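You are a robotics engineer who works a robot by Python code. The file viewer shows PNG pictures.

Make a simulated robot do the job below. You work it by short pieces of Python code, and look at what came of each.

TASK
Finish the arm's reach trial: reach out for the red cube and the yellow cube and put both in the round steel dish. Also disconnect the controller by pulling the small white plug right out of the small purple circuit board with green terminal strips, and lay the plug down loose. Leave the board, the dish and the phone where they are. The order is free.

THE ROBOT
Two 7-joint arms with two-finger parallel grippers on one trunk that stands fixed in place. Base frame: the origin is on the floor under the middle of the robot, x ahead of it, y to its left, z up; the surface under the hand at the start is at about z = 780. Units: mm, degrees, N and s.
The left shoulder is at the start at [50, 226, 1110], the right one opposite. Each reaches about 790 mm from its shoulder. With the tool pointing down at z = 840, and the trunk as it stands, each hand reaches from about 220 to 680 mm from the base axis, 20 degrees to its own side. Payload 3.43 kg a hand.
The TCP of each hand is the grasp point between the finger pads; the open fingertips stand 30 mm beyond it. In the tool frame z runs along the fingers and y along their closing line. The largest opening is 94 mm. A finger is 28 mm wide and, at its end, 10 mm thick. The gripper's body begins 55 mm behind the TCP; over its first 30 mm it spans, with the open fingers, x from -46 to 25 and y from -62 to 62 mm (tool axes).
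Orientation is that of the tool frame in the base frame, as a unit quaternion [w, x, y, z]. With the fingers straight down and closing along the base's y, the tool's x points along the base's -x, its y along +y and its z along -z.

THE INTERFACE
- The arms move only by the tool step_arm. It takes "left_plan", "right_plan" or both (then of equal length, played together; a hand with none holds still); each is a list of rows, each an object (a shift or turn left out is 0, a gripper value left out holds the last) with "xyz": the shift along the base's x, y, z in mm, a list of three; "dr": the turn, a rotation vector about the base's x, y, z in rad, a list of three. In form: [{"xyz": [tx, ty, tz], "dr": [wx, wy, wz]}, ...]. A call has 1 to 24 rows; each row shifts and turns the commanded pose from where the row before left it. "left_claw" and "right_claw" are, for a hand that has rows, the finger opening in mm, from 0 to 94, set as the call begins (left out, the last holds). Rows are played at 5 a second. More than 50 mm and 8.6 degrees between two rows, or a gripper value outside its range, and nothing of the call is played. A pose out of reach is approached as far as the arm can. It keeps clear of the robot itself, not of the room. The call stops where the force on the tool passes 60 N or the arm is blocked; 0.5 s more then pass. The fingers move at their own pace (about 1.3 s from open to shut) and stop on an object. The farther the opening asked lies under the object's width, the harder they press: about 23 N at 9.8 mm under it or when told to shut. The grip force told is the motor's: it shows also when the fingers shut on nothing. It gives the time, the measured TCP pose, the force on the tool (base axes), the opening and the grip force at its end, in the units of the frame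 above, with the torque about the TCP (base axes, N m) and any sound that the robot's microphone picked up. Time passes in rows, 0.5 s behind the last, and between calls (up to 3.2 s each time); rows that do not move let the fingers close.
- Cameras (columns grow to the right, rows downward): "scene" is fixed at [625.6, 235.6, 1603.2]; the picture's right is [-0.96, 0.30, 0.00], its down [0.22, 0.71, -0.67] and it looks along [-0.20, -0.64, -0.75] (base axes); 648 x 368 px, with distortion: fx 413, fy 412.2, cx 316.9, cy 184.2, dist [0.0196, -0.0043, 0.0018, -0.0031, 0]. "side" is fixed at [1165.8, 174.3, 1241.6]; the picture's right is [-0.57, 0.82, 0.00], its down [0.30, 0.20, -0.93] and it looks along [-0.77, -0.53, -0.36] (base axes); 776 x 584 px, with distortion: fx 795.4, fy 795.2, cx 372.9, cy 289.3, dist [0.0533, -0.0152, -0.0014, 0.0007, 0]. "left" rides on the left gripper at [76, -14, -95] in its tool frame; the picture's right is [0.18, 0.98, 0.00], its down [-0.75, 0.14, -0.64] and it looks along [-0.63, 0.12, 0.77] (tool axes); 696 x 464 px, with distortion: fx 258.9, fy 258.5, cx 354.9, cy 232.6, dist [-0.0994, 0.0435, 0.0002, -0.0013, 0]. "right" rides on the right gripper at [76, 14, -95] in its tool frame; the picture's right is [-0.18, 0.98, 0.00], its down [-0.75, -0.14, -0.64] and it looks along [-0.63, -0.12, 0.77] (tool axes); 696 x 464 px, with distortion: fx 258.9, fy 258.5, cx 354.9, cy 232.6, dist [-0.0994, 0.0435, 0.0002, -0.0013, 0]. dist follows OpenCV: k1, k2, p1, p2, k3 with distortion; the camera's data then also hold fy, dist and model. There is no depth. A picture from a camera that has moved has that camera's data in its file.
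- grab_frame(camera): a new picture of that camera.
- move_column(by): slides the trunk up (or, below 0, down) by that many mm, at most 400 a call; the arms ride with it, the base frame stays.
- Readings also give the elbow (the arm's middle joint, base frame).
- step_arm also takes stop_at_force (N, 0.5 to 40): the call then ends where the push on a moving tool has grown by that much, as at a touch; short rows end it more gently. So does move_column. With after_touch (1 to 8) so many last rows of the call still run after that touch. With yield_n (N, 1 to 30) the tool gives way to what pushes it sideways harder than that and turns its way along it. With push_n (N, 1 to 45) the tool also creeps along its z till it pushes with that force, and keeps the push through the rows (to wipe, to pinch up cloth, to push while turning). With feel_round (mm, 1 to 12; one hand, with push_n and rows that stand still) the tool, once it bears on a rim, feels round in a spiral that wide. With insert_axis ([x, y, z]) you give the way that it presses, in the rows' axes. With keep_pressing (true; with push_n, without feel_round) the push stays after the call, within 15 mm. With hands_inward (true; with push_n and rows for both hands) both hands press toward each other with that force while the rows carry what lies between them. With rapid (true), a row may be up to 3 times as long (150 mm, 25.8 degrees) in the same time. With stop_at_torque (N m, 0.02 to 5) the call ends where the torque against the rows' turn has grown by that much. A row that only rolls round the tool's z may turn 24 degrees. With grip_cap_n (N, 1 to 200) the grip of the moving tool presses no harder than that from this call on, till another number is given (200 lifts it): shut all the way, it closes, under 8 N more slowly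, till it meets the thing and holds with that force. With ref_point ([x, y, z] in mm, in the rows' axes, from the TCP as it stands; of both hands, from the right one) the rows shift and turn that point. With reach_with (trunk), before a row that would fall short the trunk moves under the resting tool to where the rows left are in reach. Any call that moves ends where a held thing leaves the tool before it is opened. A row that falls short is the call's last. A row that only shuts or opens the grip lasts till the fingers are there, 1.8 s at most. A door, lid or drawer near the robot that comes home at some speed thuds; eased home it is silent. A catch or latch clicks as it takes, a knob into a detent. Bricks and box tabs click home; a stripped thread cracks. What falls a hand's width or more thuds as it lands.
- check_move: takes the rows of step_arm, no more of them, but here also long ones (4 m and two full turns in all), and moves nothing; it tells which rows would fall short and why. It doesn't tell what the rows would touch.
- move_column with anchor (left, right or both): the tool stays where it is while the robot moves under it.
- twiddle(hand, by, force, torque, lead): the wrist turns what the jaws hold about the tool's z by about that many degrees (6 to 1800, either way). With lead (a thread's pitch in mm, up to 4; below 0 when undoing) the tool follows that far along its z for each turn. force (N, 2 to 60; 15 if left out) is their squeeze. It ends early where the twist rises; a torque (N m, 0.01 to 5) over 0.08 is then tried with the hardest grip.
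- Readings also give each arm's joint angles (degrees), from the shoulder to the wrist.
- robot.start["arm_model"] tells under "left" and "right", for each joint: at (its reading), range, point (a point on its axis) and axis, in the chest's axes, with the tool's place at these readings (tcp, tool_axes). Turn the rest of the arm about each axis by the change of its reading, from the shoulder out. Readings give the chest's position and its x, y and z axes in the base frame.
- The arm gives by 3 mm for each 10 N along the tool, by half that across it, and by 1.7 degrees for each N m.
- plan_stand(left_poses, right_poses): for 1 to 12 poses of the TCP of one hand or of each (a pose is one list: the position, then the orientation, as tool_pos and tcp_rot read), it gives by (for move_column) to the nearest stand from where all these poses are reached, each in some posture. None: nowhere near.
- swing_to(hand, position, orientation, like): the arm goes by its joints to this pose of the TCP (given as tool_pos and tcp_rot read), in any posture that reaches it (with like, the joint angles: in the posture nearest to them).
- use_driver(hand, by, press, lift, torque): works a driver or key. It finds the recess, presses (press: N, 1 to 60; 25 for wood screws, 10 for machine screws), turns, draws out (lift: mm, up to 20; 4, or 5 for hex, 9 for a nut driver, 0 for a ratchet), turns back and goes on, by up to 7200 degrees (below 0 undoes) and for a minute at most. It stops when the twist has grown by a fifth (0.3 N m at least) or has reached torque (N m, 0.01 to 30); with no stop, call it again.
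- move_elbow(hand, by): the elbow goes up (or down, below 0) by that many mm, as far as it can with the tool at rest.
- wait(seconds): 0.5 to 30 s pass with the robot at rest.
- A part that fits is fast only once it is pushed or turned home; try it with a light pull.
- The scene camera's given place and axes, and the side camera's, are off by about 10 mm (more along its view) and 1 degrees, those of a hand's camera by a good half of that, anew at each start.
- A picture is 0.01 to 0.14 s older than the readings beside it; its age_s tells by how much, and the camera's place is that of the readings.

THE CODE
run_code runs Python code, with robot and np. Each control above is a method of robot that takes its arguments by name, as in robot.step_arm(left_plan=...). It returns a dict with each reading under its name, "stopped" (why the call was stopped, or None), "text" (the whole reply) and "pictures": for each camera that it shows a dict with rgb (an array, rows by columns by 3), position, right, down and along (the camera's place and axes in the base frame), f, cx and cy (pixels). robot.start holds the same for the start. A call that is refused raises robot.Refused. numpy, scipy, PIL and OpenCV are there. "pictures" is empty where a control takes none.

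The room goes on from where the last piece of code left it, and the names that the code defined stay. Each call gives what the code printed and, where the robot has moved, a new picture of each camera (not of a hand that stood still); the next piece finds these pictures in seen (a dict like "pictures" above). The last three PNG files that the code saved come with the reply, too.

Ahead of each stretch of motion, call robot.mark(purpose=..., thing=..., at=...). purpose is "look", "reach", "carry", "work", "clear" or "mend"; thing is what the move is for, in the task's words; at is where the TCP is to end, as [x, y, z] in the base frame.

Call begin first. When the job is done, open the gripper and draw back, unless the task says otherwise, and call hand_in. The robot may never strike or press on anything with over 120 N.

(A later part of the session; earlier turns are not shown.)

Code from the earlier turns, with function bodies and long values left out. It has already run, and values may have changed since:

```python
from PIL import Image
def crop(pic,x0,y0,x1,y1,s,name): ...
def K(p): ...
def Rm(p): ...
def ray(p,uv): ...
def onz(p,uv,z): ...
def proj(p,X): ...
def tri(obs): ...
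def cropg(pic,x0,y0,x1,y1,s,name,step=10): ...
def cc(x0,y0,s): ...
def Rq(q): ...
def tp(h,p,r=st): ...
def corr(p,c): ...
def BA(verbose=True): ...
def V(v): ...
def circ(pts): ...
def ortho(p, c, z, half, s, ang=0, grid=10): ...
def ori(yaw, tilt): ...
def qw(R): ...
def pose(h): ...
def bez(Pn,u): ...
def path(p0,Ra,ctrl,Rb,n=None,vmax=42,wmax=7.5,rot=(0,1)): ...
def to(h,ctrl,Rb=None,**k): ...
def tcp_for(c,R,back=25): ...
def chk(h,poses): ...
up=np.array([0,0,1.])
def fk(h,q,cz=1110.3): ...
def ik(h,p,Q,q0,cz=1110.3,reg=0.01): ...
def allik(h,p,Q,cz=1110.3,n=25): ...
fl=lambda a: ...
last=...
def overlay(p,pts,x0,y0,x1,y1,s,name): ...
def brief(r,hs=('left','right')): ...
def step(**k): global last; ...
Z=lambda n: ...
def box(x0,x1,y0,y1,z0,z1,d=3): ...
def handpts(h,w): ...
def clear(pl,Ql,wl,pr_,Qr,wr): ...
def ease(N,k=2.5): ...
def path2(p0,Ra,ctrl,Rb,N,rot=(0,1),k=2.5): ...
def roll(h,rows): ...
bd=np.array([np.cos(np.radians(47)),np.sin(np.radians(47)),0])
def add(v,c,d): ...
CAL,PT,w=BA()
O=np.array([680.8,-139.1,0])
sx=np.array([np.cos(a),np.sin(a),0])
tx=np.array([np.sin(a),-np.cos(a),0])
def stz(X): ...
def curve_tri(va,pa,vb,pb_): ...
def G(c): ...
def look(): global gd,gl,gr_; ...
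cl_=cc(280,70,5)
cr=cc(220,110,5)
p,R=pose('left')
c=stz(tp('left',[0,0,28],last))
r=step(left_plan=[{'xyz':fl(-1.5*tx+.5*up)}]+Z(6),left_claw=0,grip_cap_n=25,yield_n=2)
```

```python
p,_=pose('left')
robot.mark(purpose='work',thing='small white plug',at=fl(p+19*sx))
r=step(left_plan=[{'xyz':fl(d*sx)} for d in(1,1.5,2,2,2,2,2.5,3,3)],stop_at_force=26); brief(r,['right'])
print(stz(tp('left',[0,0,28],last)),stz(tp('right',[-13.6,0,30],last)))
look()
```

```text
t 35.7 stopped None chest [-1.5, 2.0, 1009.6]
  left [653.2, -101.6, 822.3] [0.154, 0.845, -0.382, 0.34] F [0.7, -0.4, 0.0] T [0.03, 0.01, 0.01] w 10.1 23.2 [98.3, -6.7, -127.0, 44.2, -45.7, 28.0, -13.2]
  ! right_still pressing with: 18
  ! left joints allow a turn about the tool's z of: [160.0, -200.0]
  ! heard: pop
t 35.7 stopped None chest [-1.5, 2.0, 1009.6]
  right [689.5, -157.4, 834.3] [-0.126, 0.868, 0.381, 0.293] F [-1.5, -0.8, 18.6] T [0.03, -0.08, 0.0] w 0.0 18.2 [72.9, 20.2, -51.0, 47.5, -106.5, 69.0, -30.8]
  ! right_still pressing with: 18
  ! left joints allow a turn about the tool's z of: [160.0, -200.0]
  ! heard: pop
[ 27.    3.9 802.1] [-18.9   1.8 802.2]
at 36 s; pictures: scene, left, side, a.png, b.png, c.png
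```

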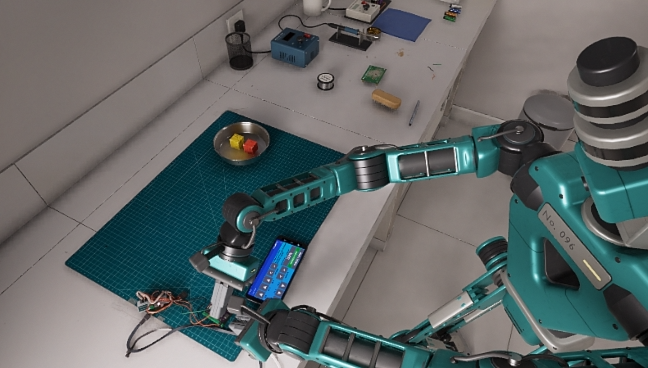

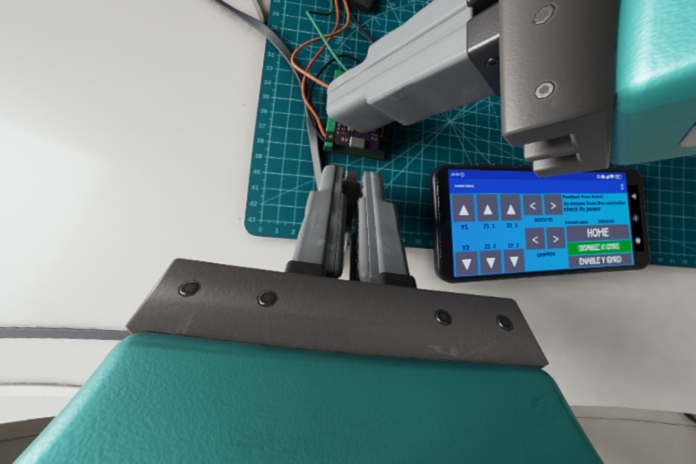

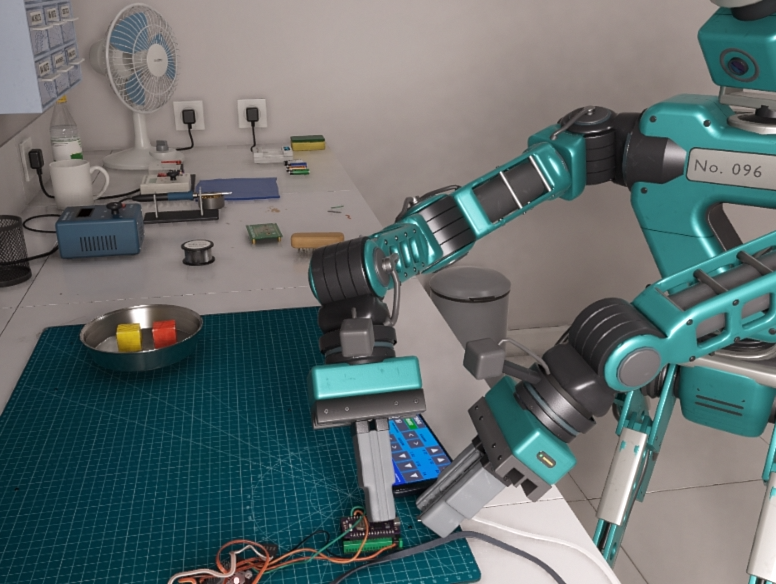

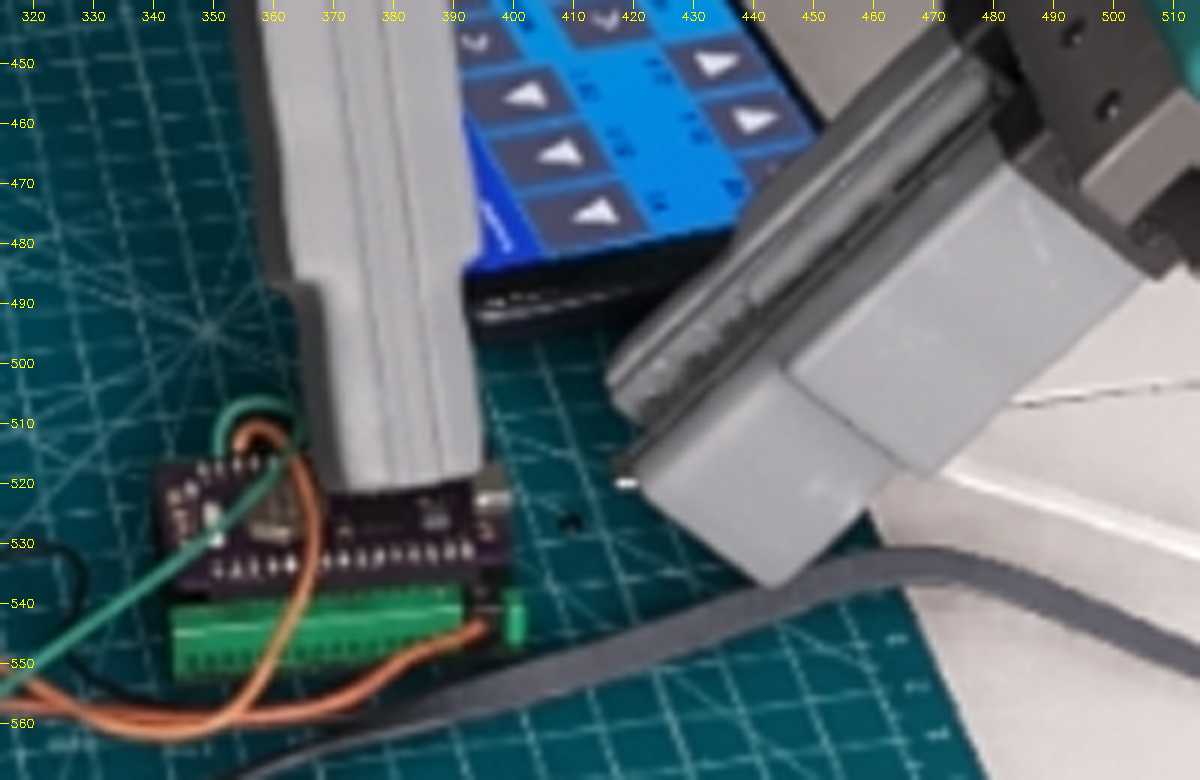

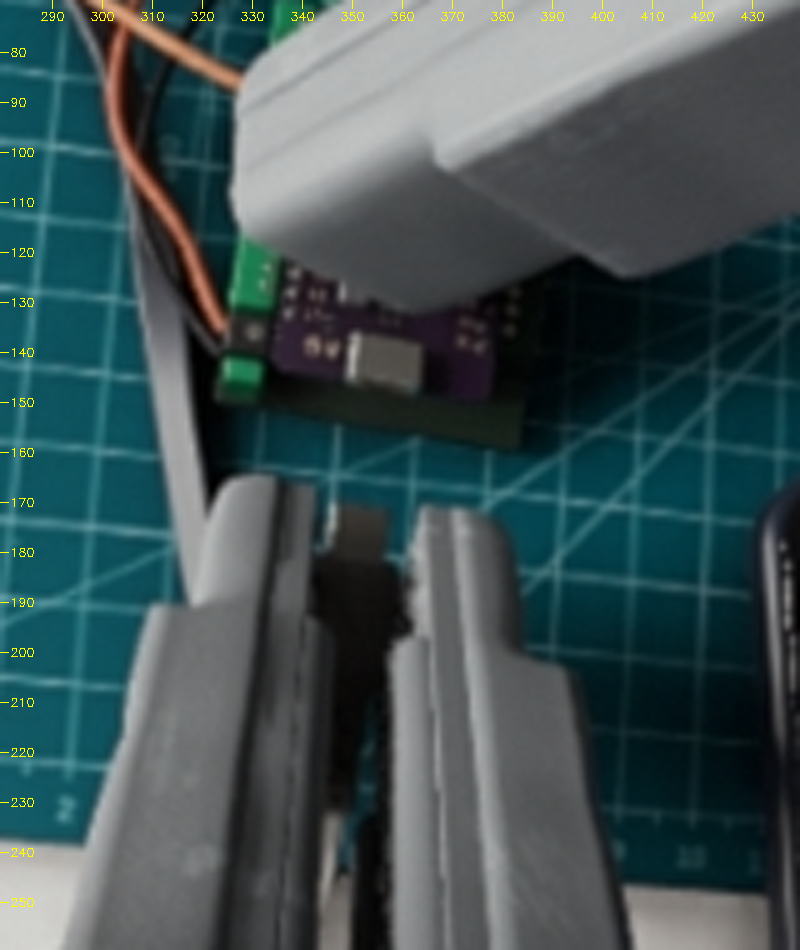

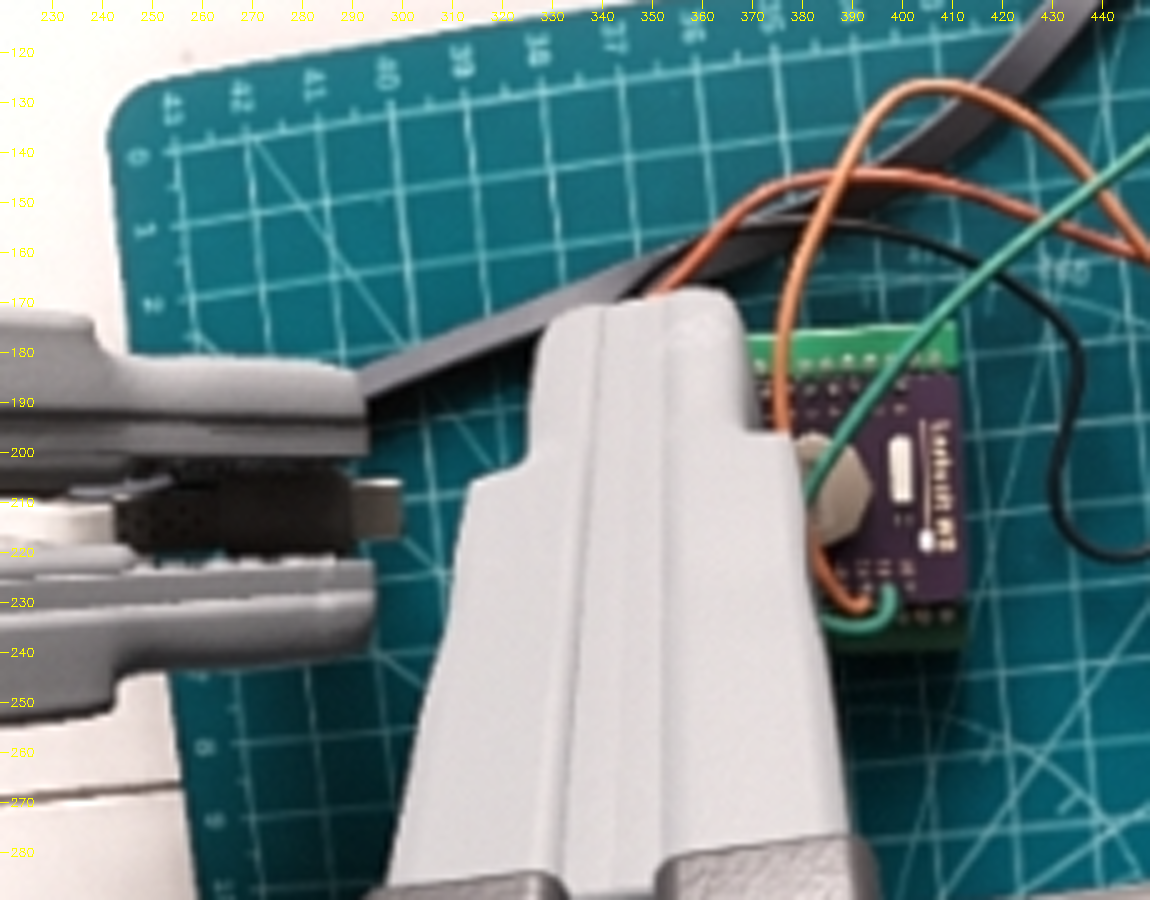

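```python
Image.fromarray(np.hstack([ortho(g,O+70*sx+50*tx,782,150,2,131,20) for g in(V('L'),gr_,gl)])).save('a.png')
Image.fromarray(gr_['rgb']).save('b.png')
```

```text
at 36 s; pictures: a.png, b.png
```

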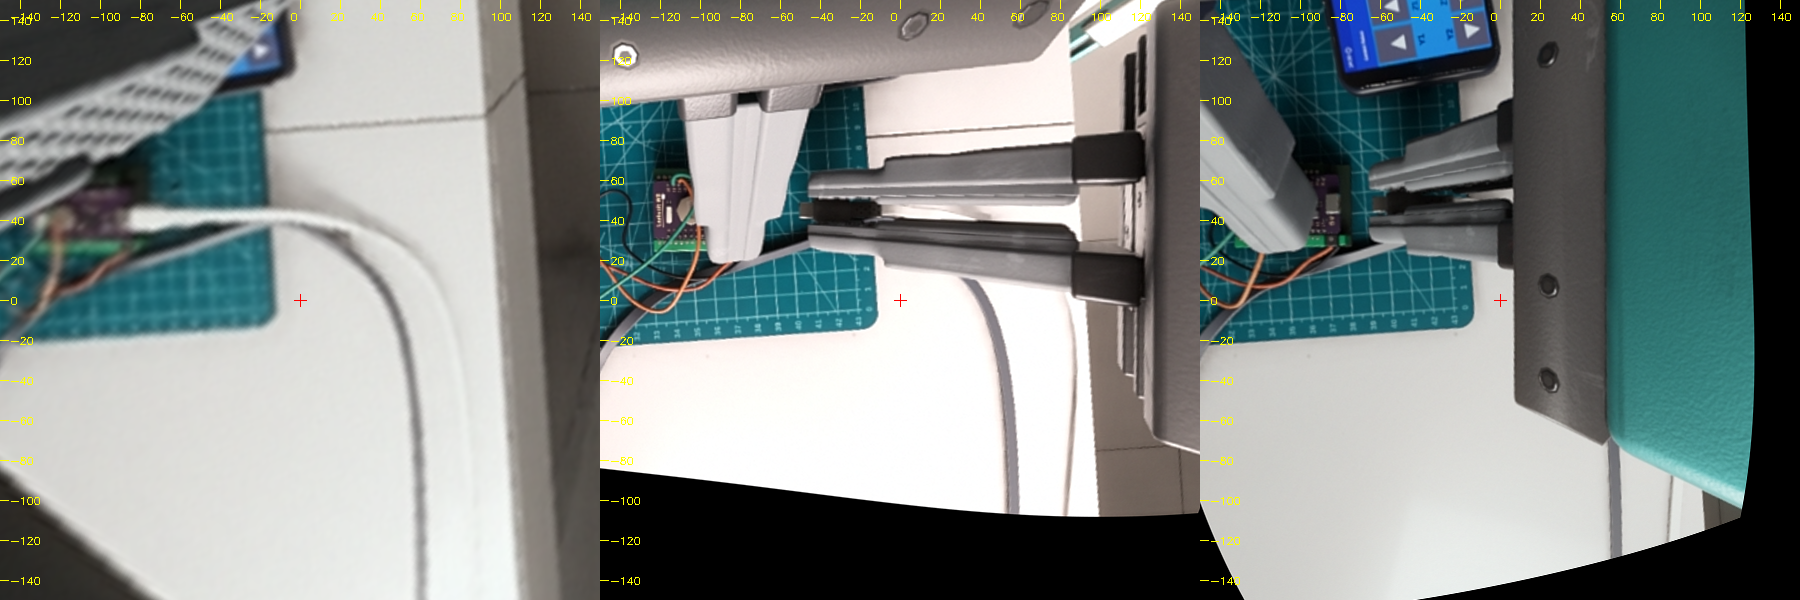

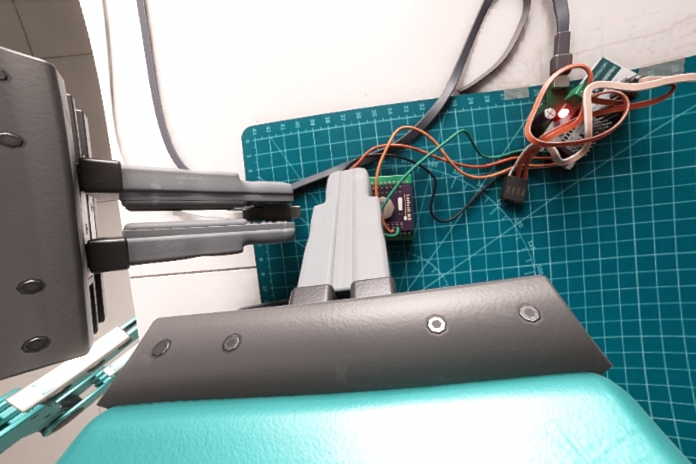

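```python
p,R=pose('left'); c=stz(tp('left',[-13.6,0,30],last)); print(c)
d=(47-c[0])*sx+(-15-c[1])*tx; end=p+d+(783.5-c[2])*up
robot.mark(purpose='carry',thing='small white plug',at=fl(end))
rows=path2(p,R,[p+.7*d+1*up,p+d+0*up,end],R,8,k=2)
r=step(left_plan=rows,stop_at_force=3)
print(stz(tp('left',[-13.6,0,30],last)))
look()
```

```text
[ 35.4   3.8 791.2]
t 38.0 stopped stopped in row 8 (left hand): the force on the tool changed by as much as was asked; the commanded pose now lies on the row's line, as far along as the tool got chest [-1.4, 1.9, 1009.6]
  left [631.0, -106.0, 817.1] [0.155, 0.845, -0.382, 0.34] F [0.3, 0.4, -0.1] T [0.02, 0.0, 0.02] w 10.1 23.1 [102.5, -5.8, -131.5, 53.9, -47.3, 22.1, -5.7]
  ! right_still pressing with: 18
  ! left joints allow a turn about the tool's z of: [170.0, -200.0]
  ! stopped in row 8 (left hand): the force on the tool changed by as much as was asked; the commanded pose now lies on the row's line, as far along as the tool got
[ 46.7 -15.9 786.1]
at 38 s; pictures: scene, left, side, a.png, b.png, c.png
```

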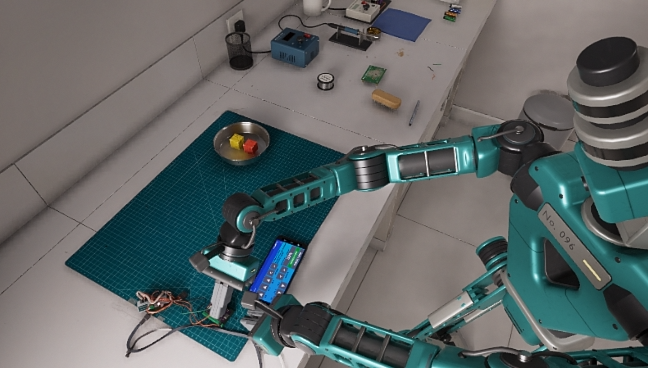

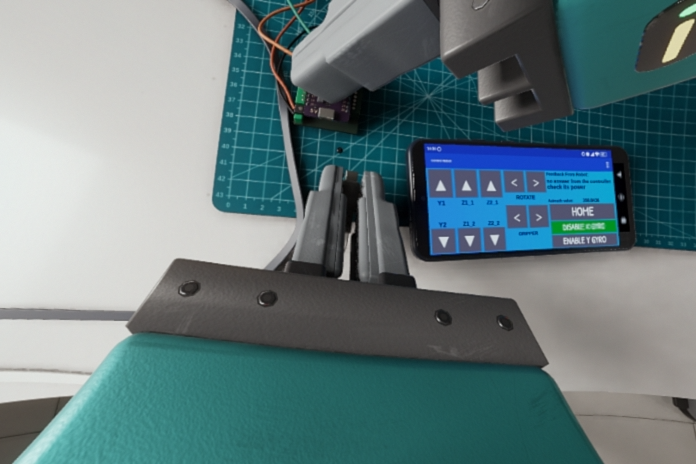

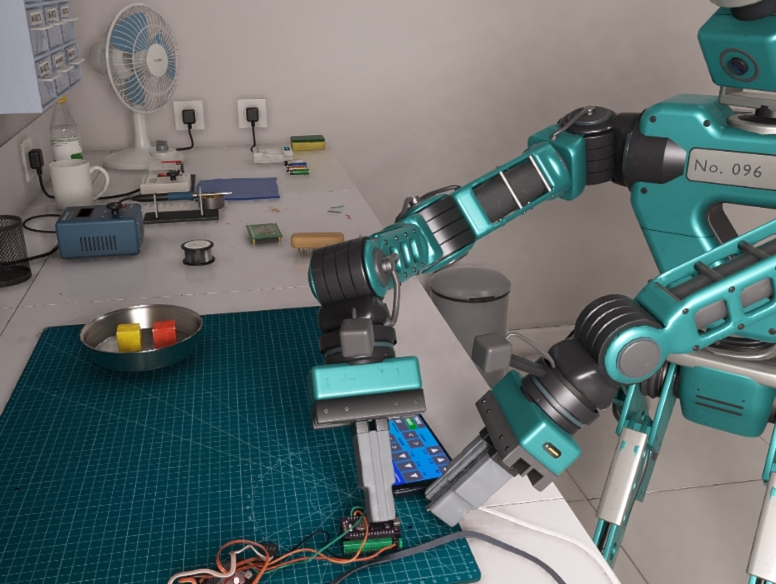

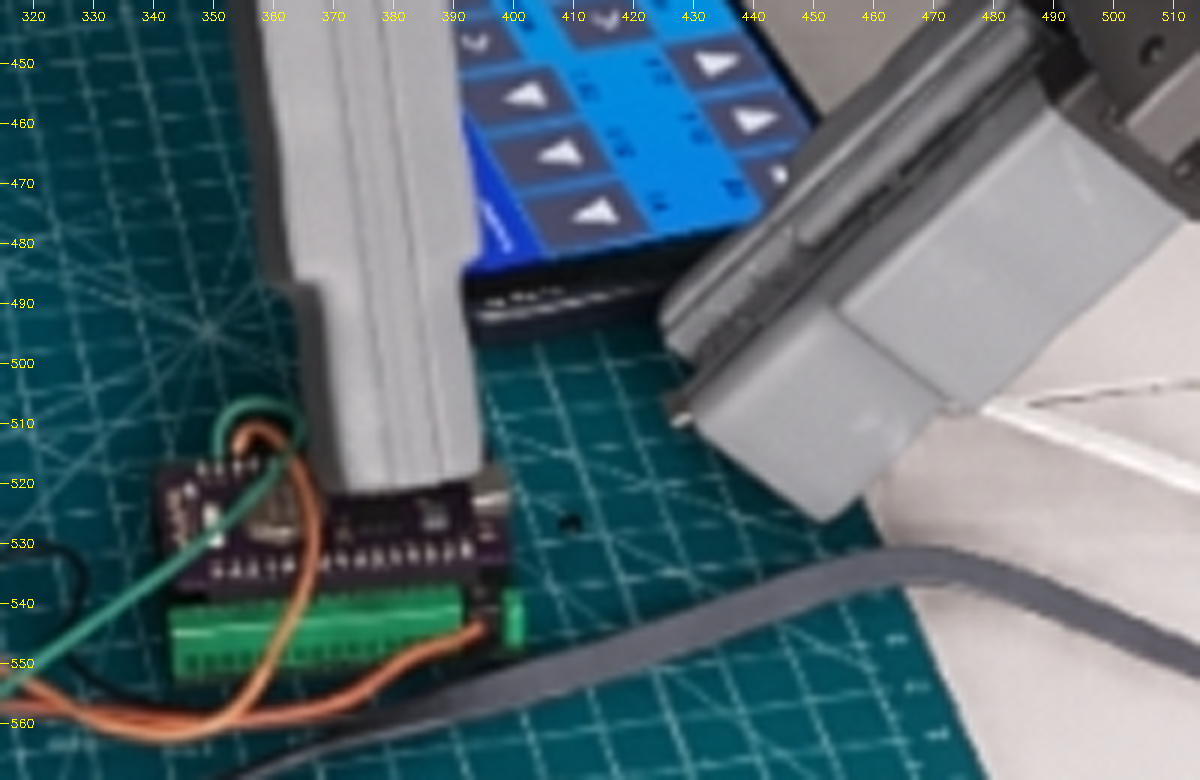

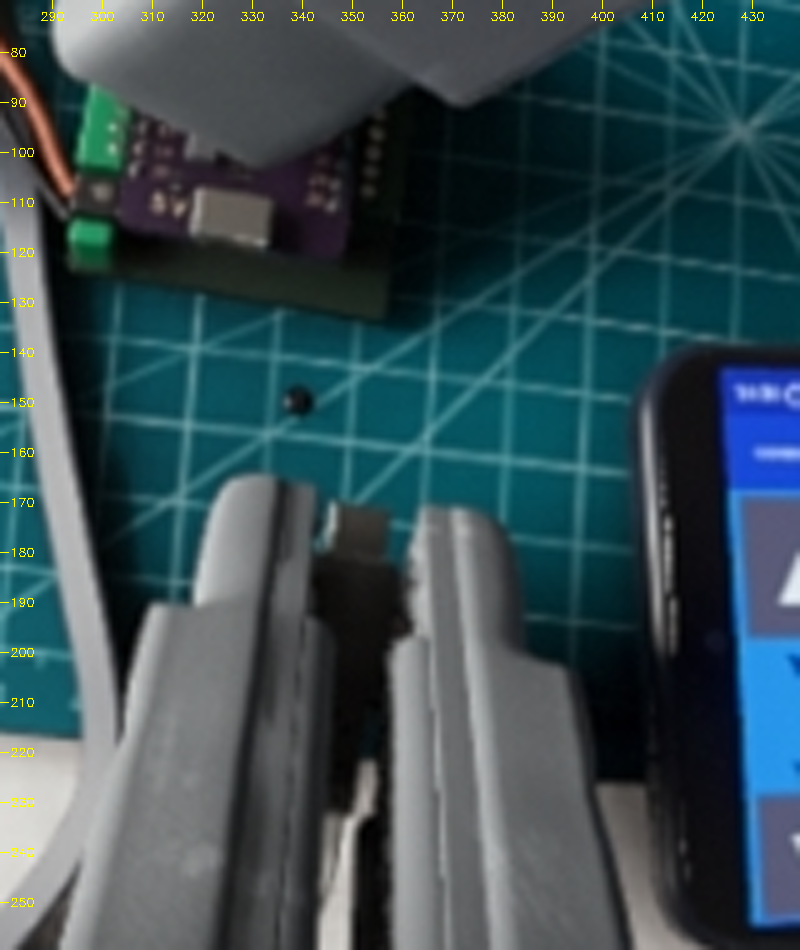

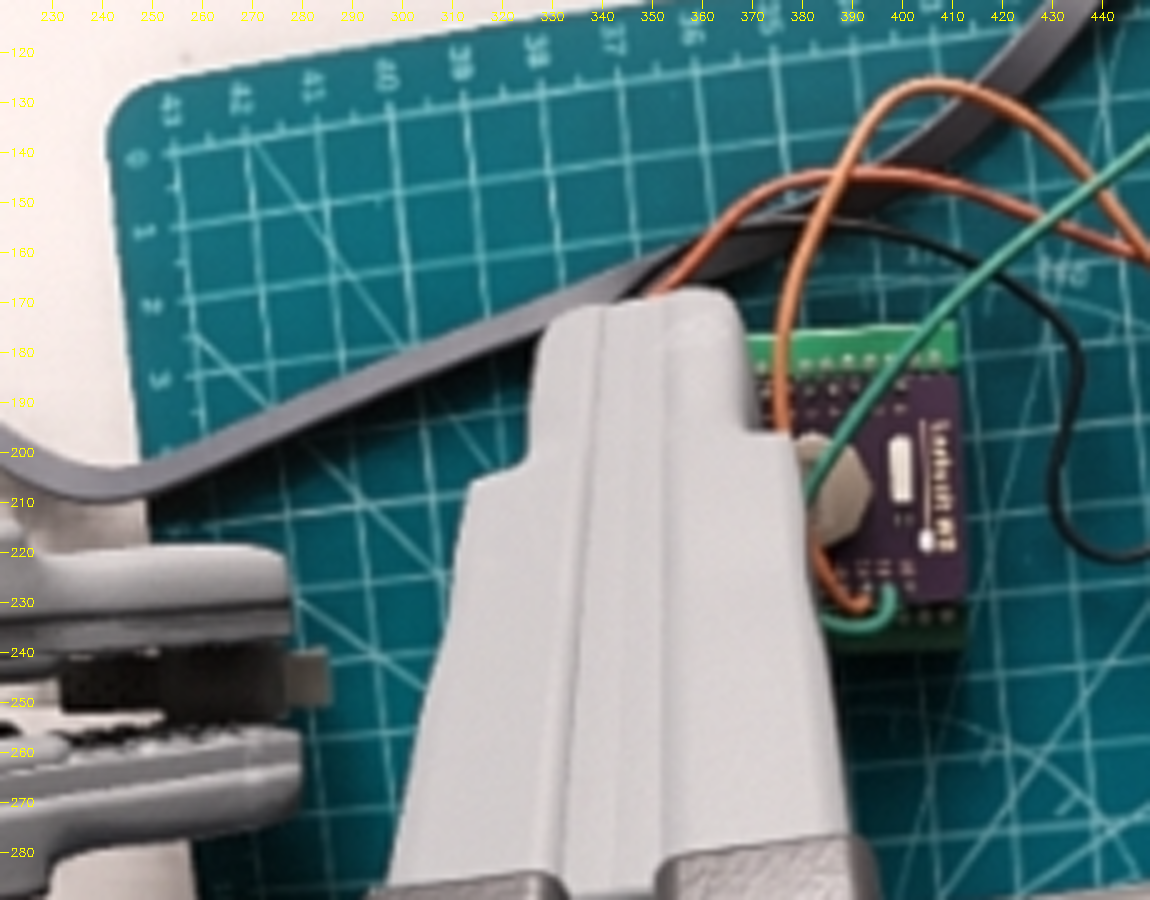

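```python
pl,Rl=pose('left'); pr_,Rr_=pose('right')
endL=pl+135*up+95*sx; endR=pr_+125*up-60*bd-45*sx+np.array([-50,0,0])
robot.mark(purpose='clear',thing='small white plug and purple circuit board',at=fl(endL))
lr=[{'xyz':[0,0,z]} for z in(0,0,1,5,10,14)]
rr=[{'xyz':[0,0,z]} for z in(0,0,2,6,12,16)]
r=step(left_plan=lr,right_plan=rr,left_claw=22,grip_cap_n=200)
if not r['stopped']:
    pl,Rl=pose('left'); pr_,Rr_=pose('right')
    lr=path2(pl,Rl,[pl+55*up+15*sx,endL],Rl,7,k=2); rr=path2(pr_,Rr_,[pr_+55*up,endR],Rr_,7,k=2)
    r=step(left_plan=lr,right_plan=rr,left_claw=94,right_claw=94)
gd,gl,gr_,gs=G('side'),G('left'),G('right'),G('scene')
cropg(gd,300,380,620,584,4,'a.png',20)
Image.fromarray(np.hstack([ortho(g,(620,-370),790,340,1.1,0,50) for g in(V('S'),gs)])).save('b.png')
```

```text
t 40.0 stopped None chest [0.7, -0.6, 1010.5]
  left [631.1, -106.1, 846.4] [0.155, 0.845, -0.382, 0.34] F [-0.2, -0.4, 0.8] T [-0.03, 0.0, 0.02] w 21.8 0.1 [106.0, -5.0, -130.4, 55.6, -46.8, 24.3, -4.8]
  right [690.3, -157.3, 855.5] [-0.124, 0.872, 0.38, 0.283] F [0.1, 0.2, -0.2] T [0.02, -0.03, -0.01] w 0.0 17.8 [75.8, 20.0, -51.4, 47.2, -106.2, 72.1, -29.4]
  ! left joints allow a turn about the tool's z of: [180.0, -200.0]
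  ! right joints allow a turn about the tool's z of: [200.0, -140.0]
t 42.6 stopped None chest [0.6, -0.6, 1010.6]
  left [569.0, -35.7, 951.9] [0.156, 0.846, -0.382, 0.338] F [0.0, -1.2, -0.3] T [-0.01, 0.0, 0.0] w 93.9 0.0 [128.6, 10.8, -132.0, 84.7, -47.1, 24.2, 2.8]
  right [626.9, -236.5, 960.3] [-0.122, 0.873, 0.378, 0.284] F [0.4, 0.1, 0.7] T [0.0, 0.01, 0.01] w 94.2 0.0 [79.5, 36.5, -47.0, 67.4, -99.8, 86.1, -22.3]
  ! left joints allow a turn about the tool's z of: [190.0, -200.0]
  ! right joints allow a turn about the tool's z of: [200.0, -150.0]
at 43 s; pictures: scene, right, left, side, a.png, b.png
```

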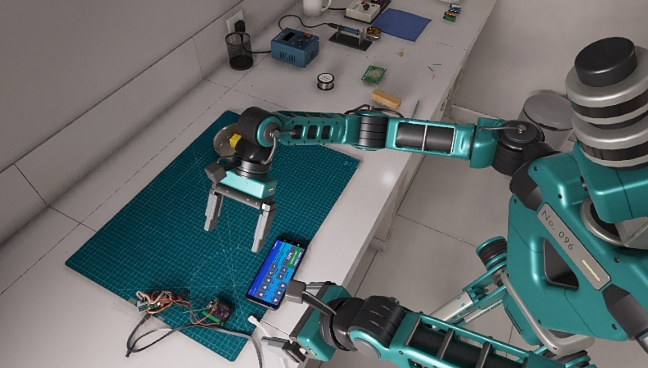

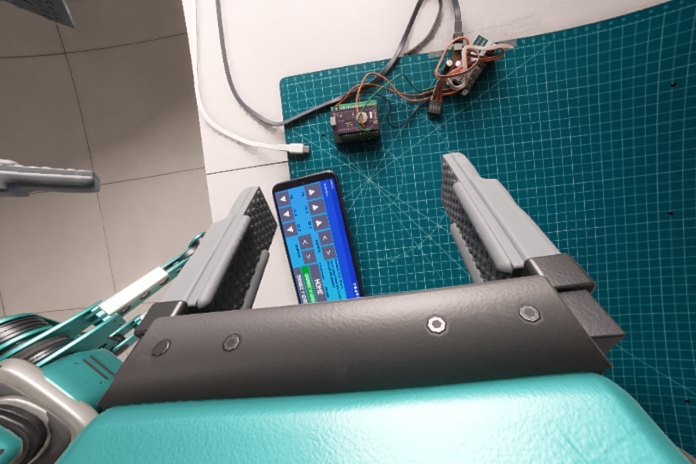

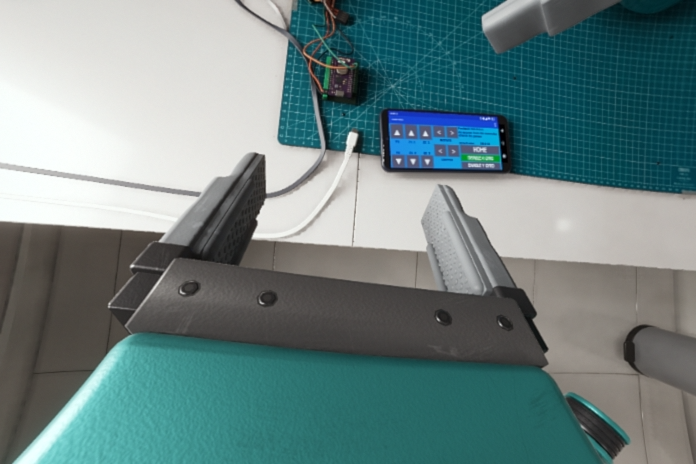

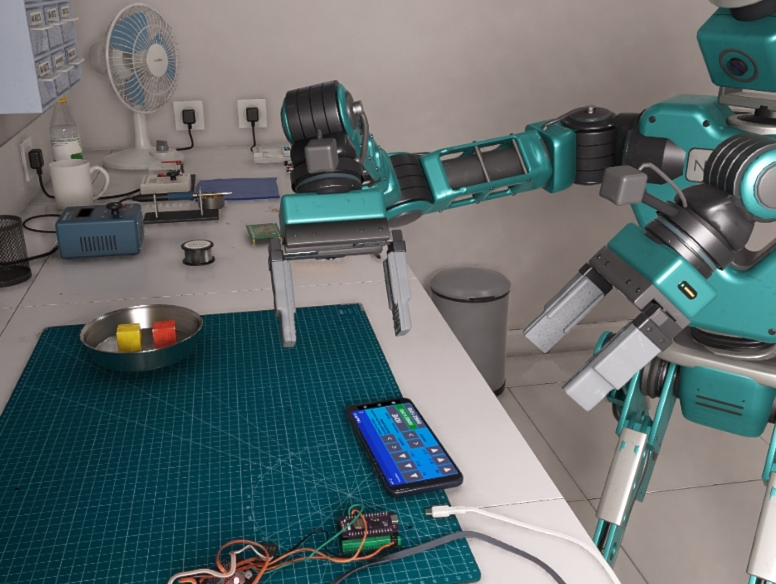

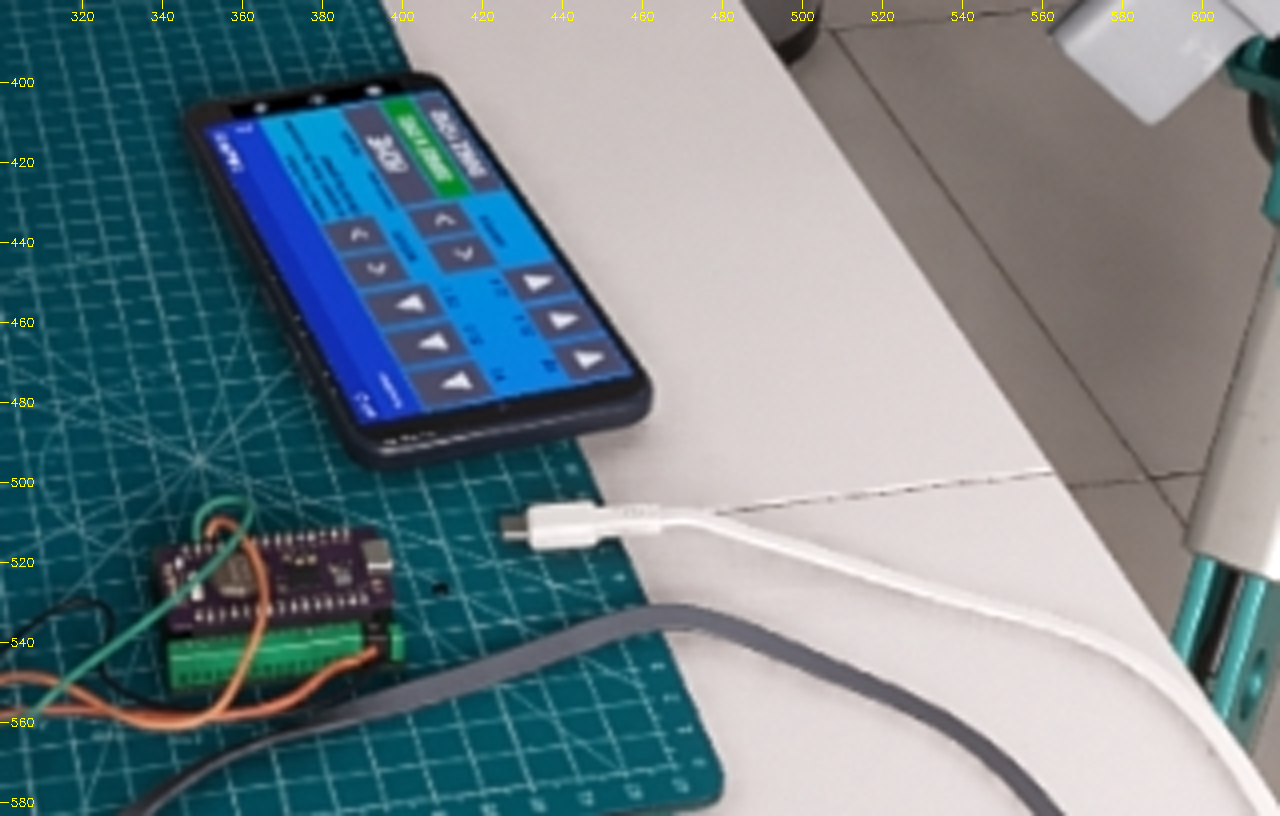

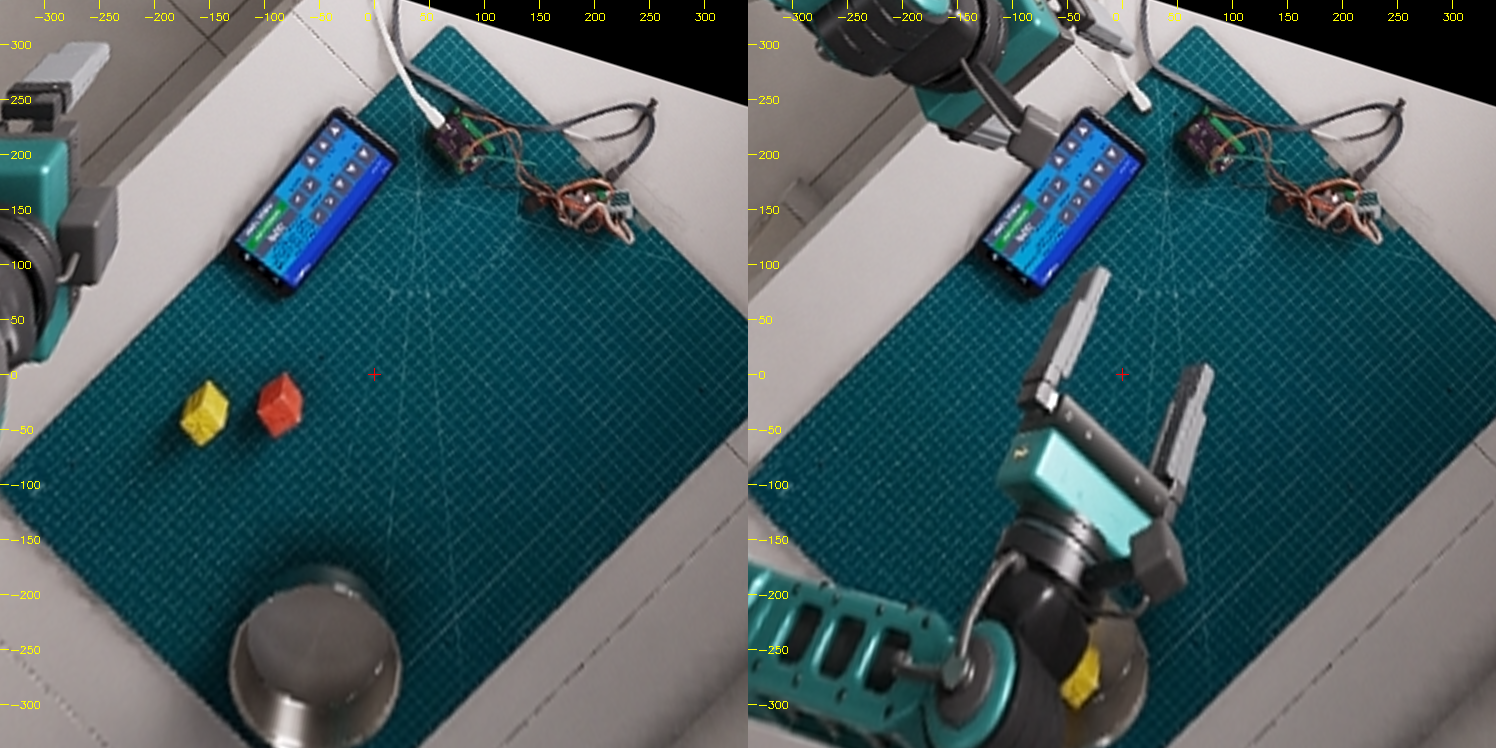

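```python
c=cc(300,380,4)
tip,e=tri([(gd,c(503,530)),(gr_,(309,149)),(gl,(355,129))]); body,e2=tri([(gd,c(563,526)),(gr_,(296,148.5)),(gl,(352.5,138.5))]); so,e3=tri([(gd,c(377,551)),(gr_,(333.5,122)),(gl,(339,93))])
print(stz(tip),e,stz(body),e2,stz(so),e3,'gap',np.linalg.norm(tip-so),'board shift',so-PT['sock'])
```

```text
[ 25.5 -22.9 787.1] [0.4, 1.3, 1.4] [ 39.1 -21.4 788.9] [0.8, 1.0, 1.5] [ -6.3   0.6 801.6] [0.2, 0.5, 0.4] gap 42.147604509912306 board shift [ 1.9 -1.2 -0.1]
at 43 s; pictures: none, as the robot has not moved
```

Request:
hand_in()

```text
Handed in.
```

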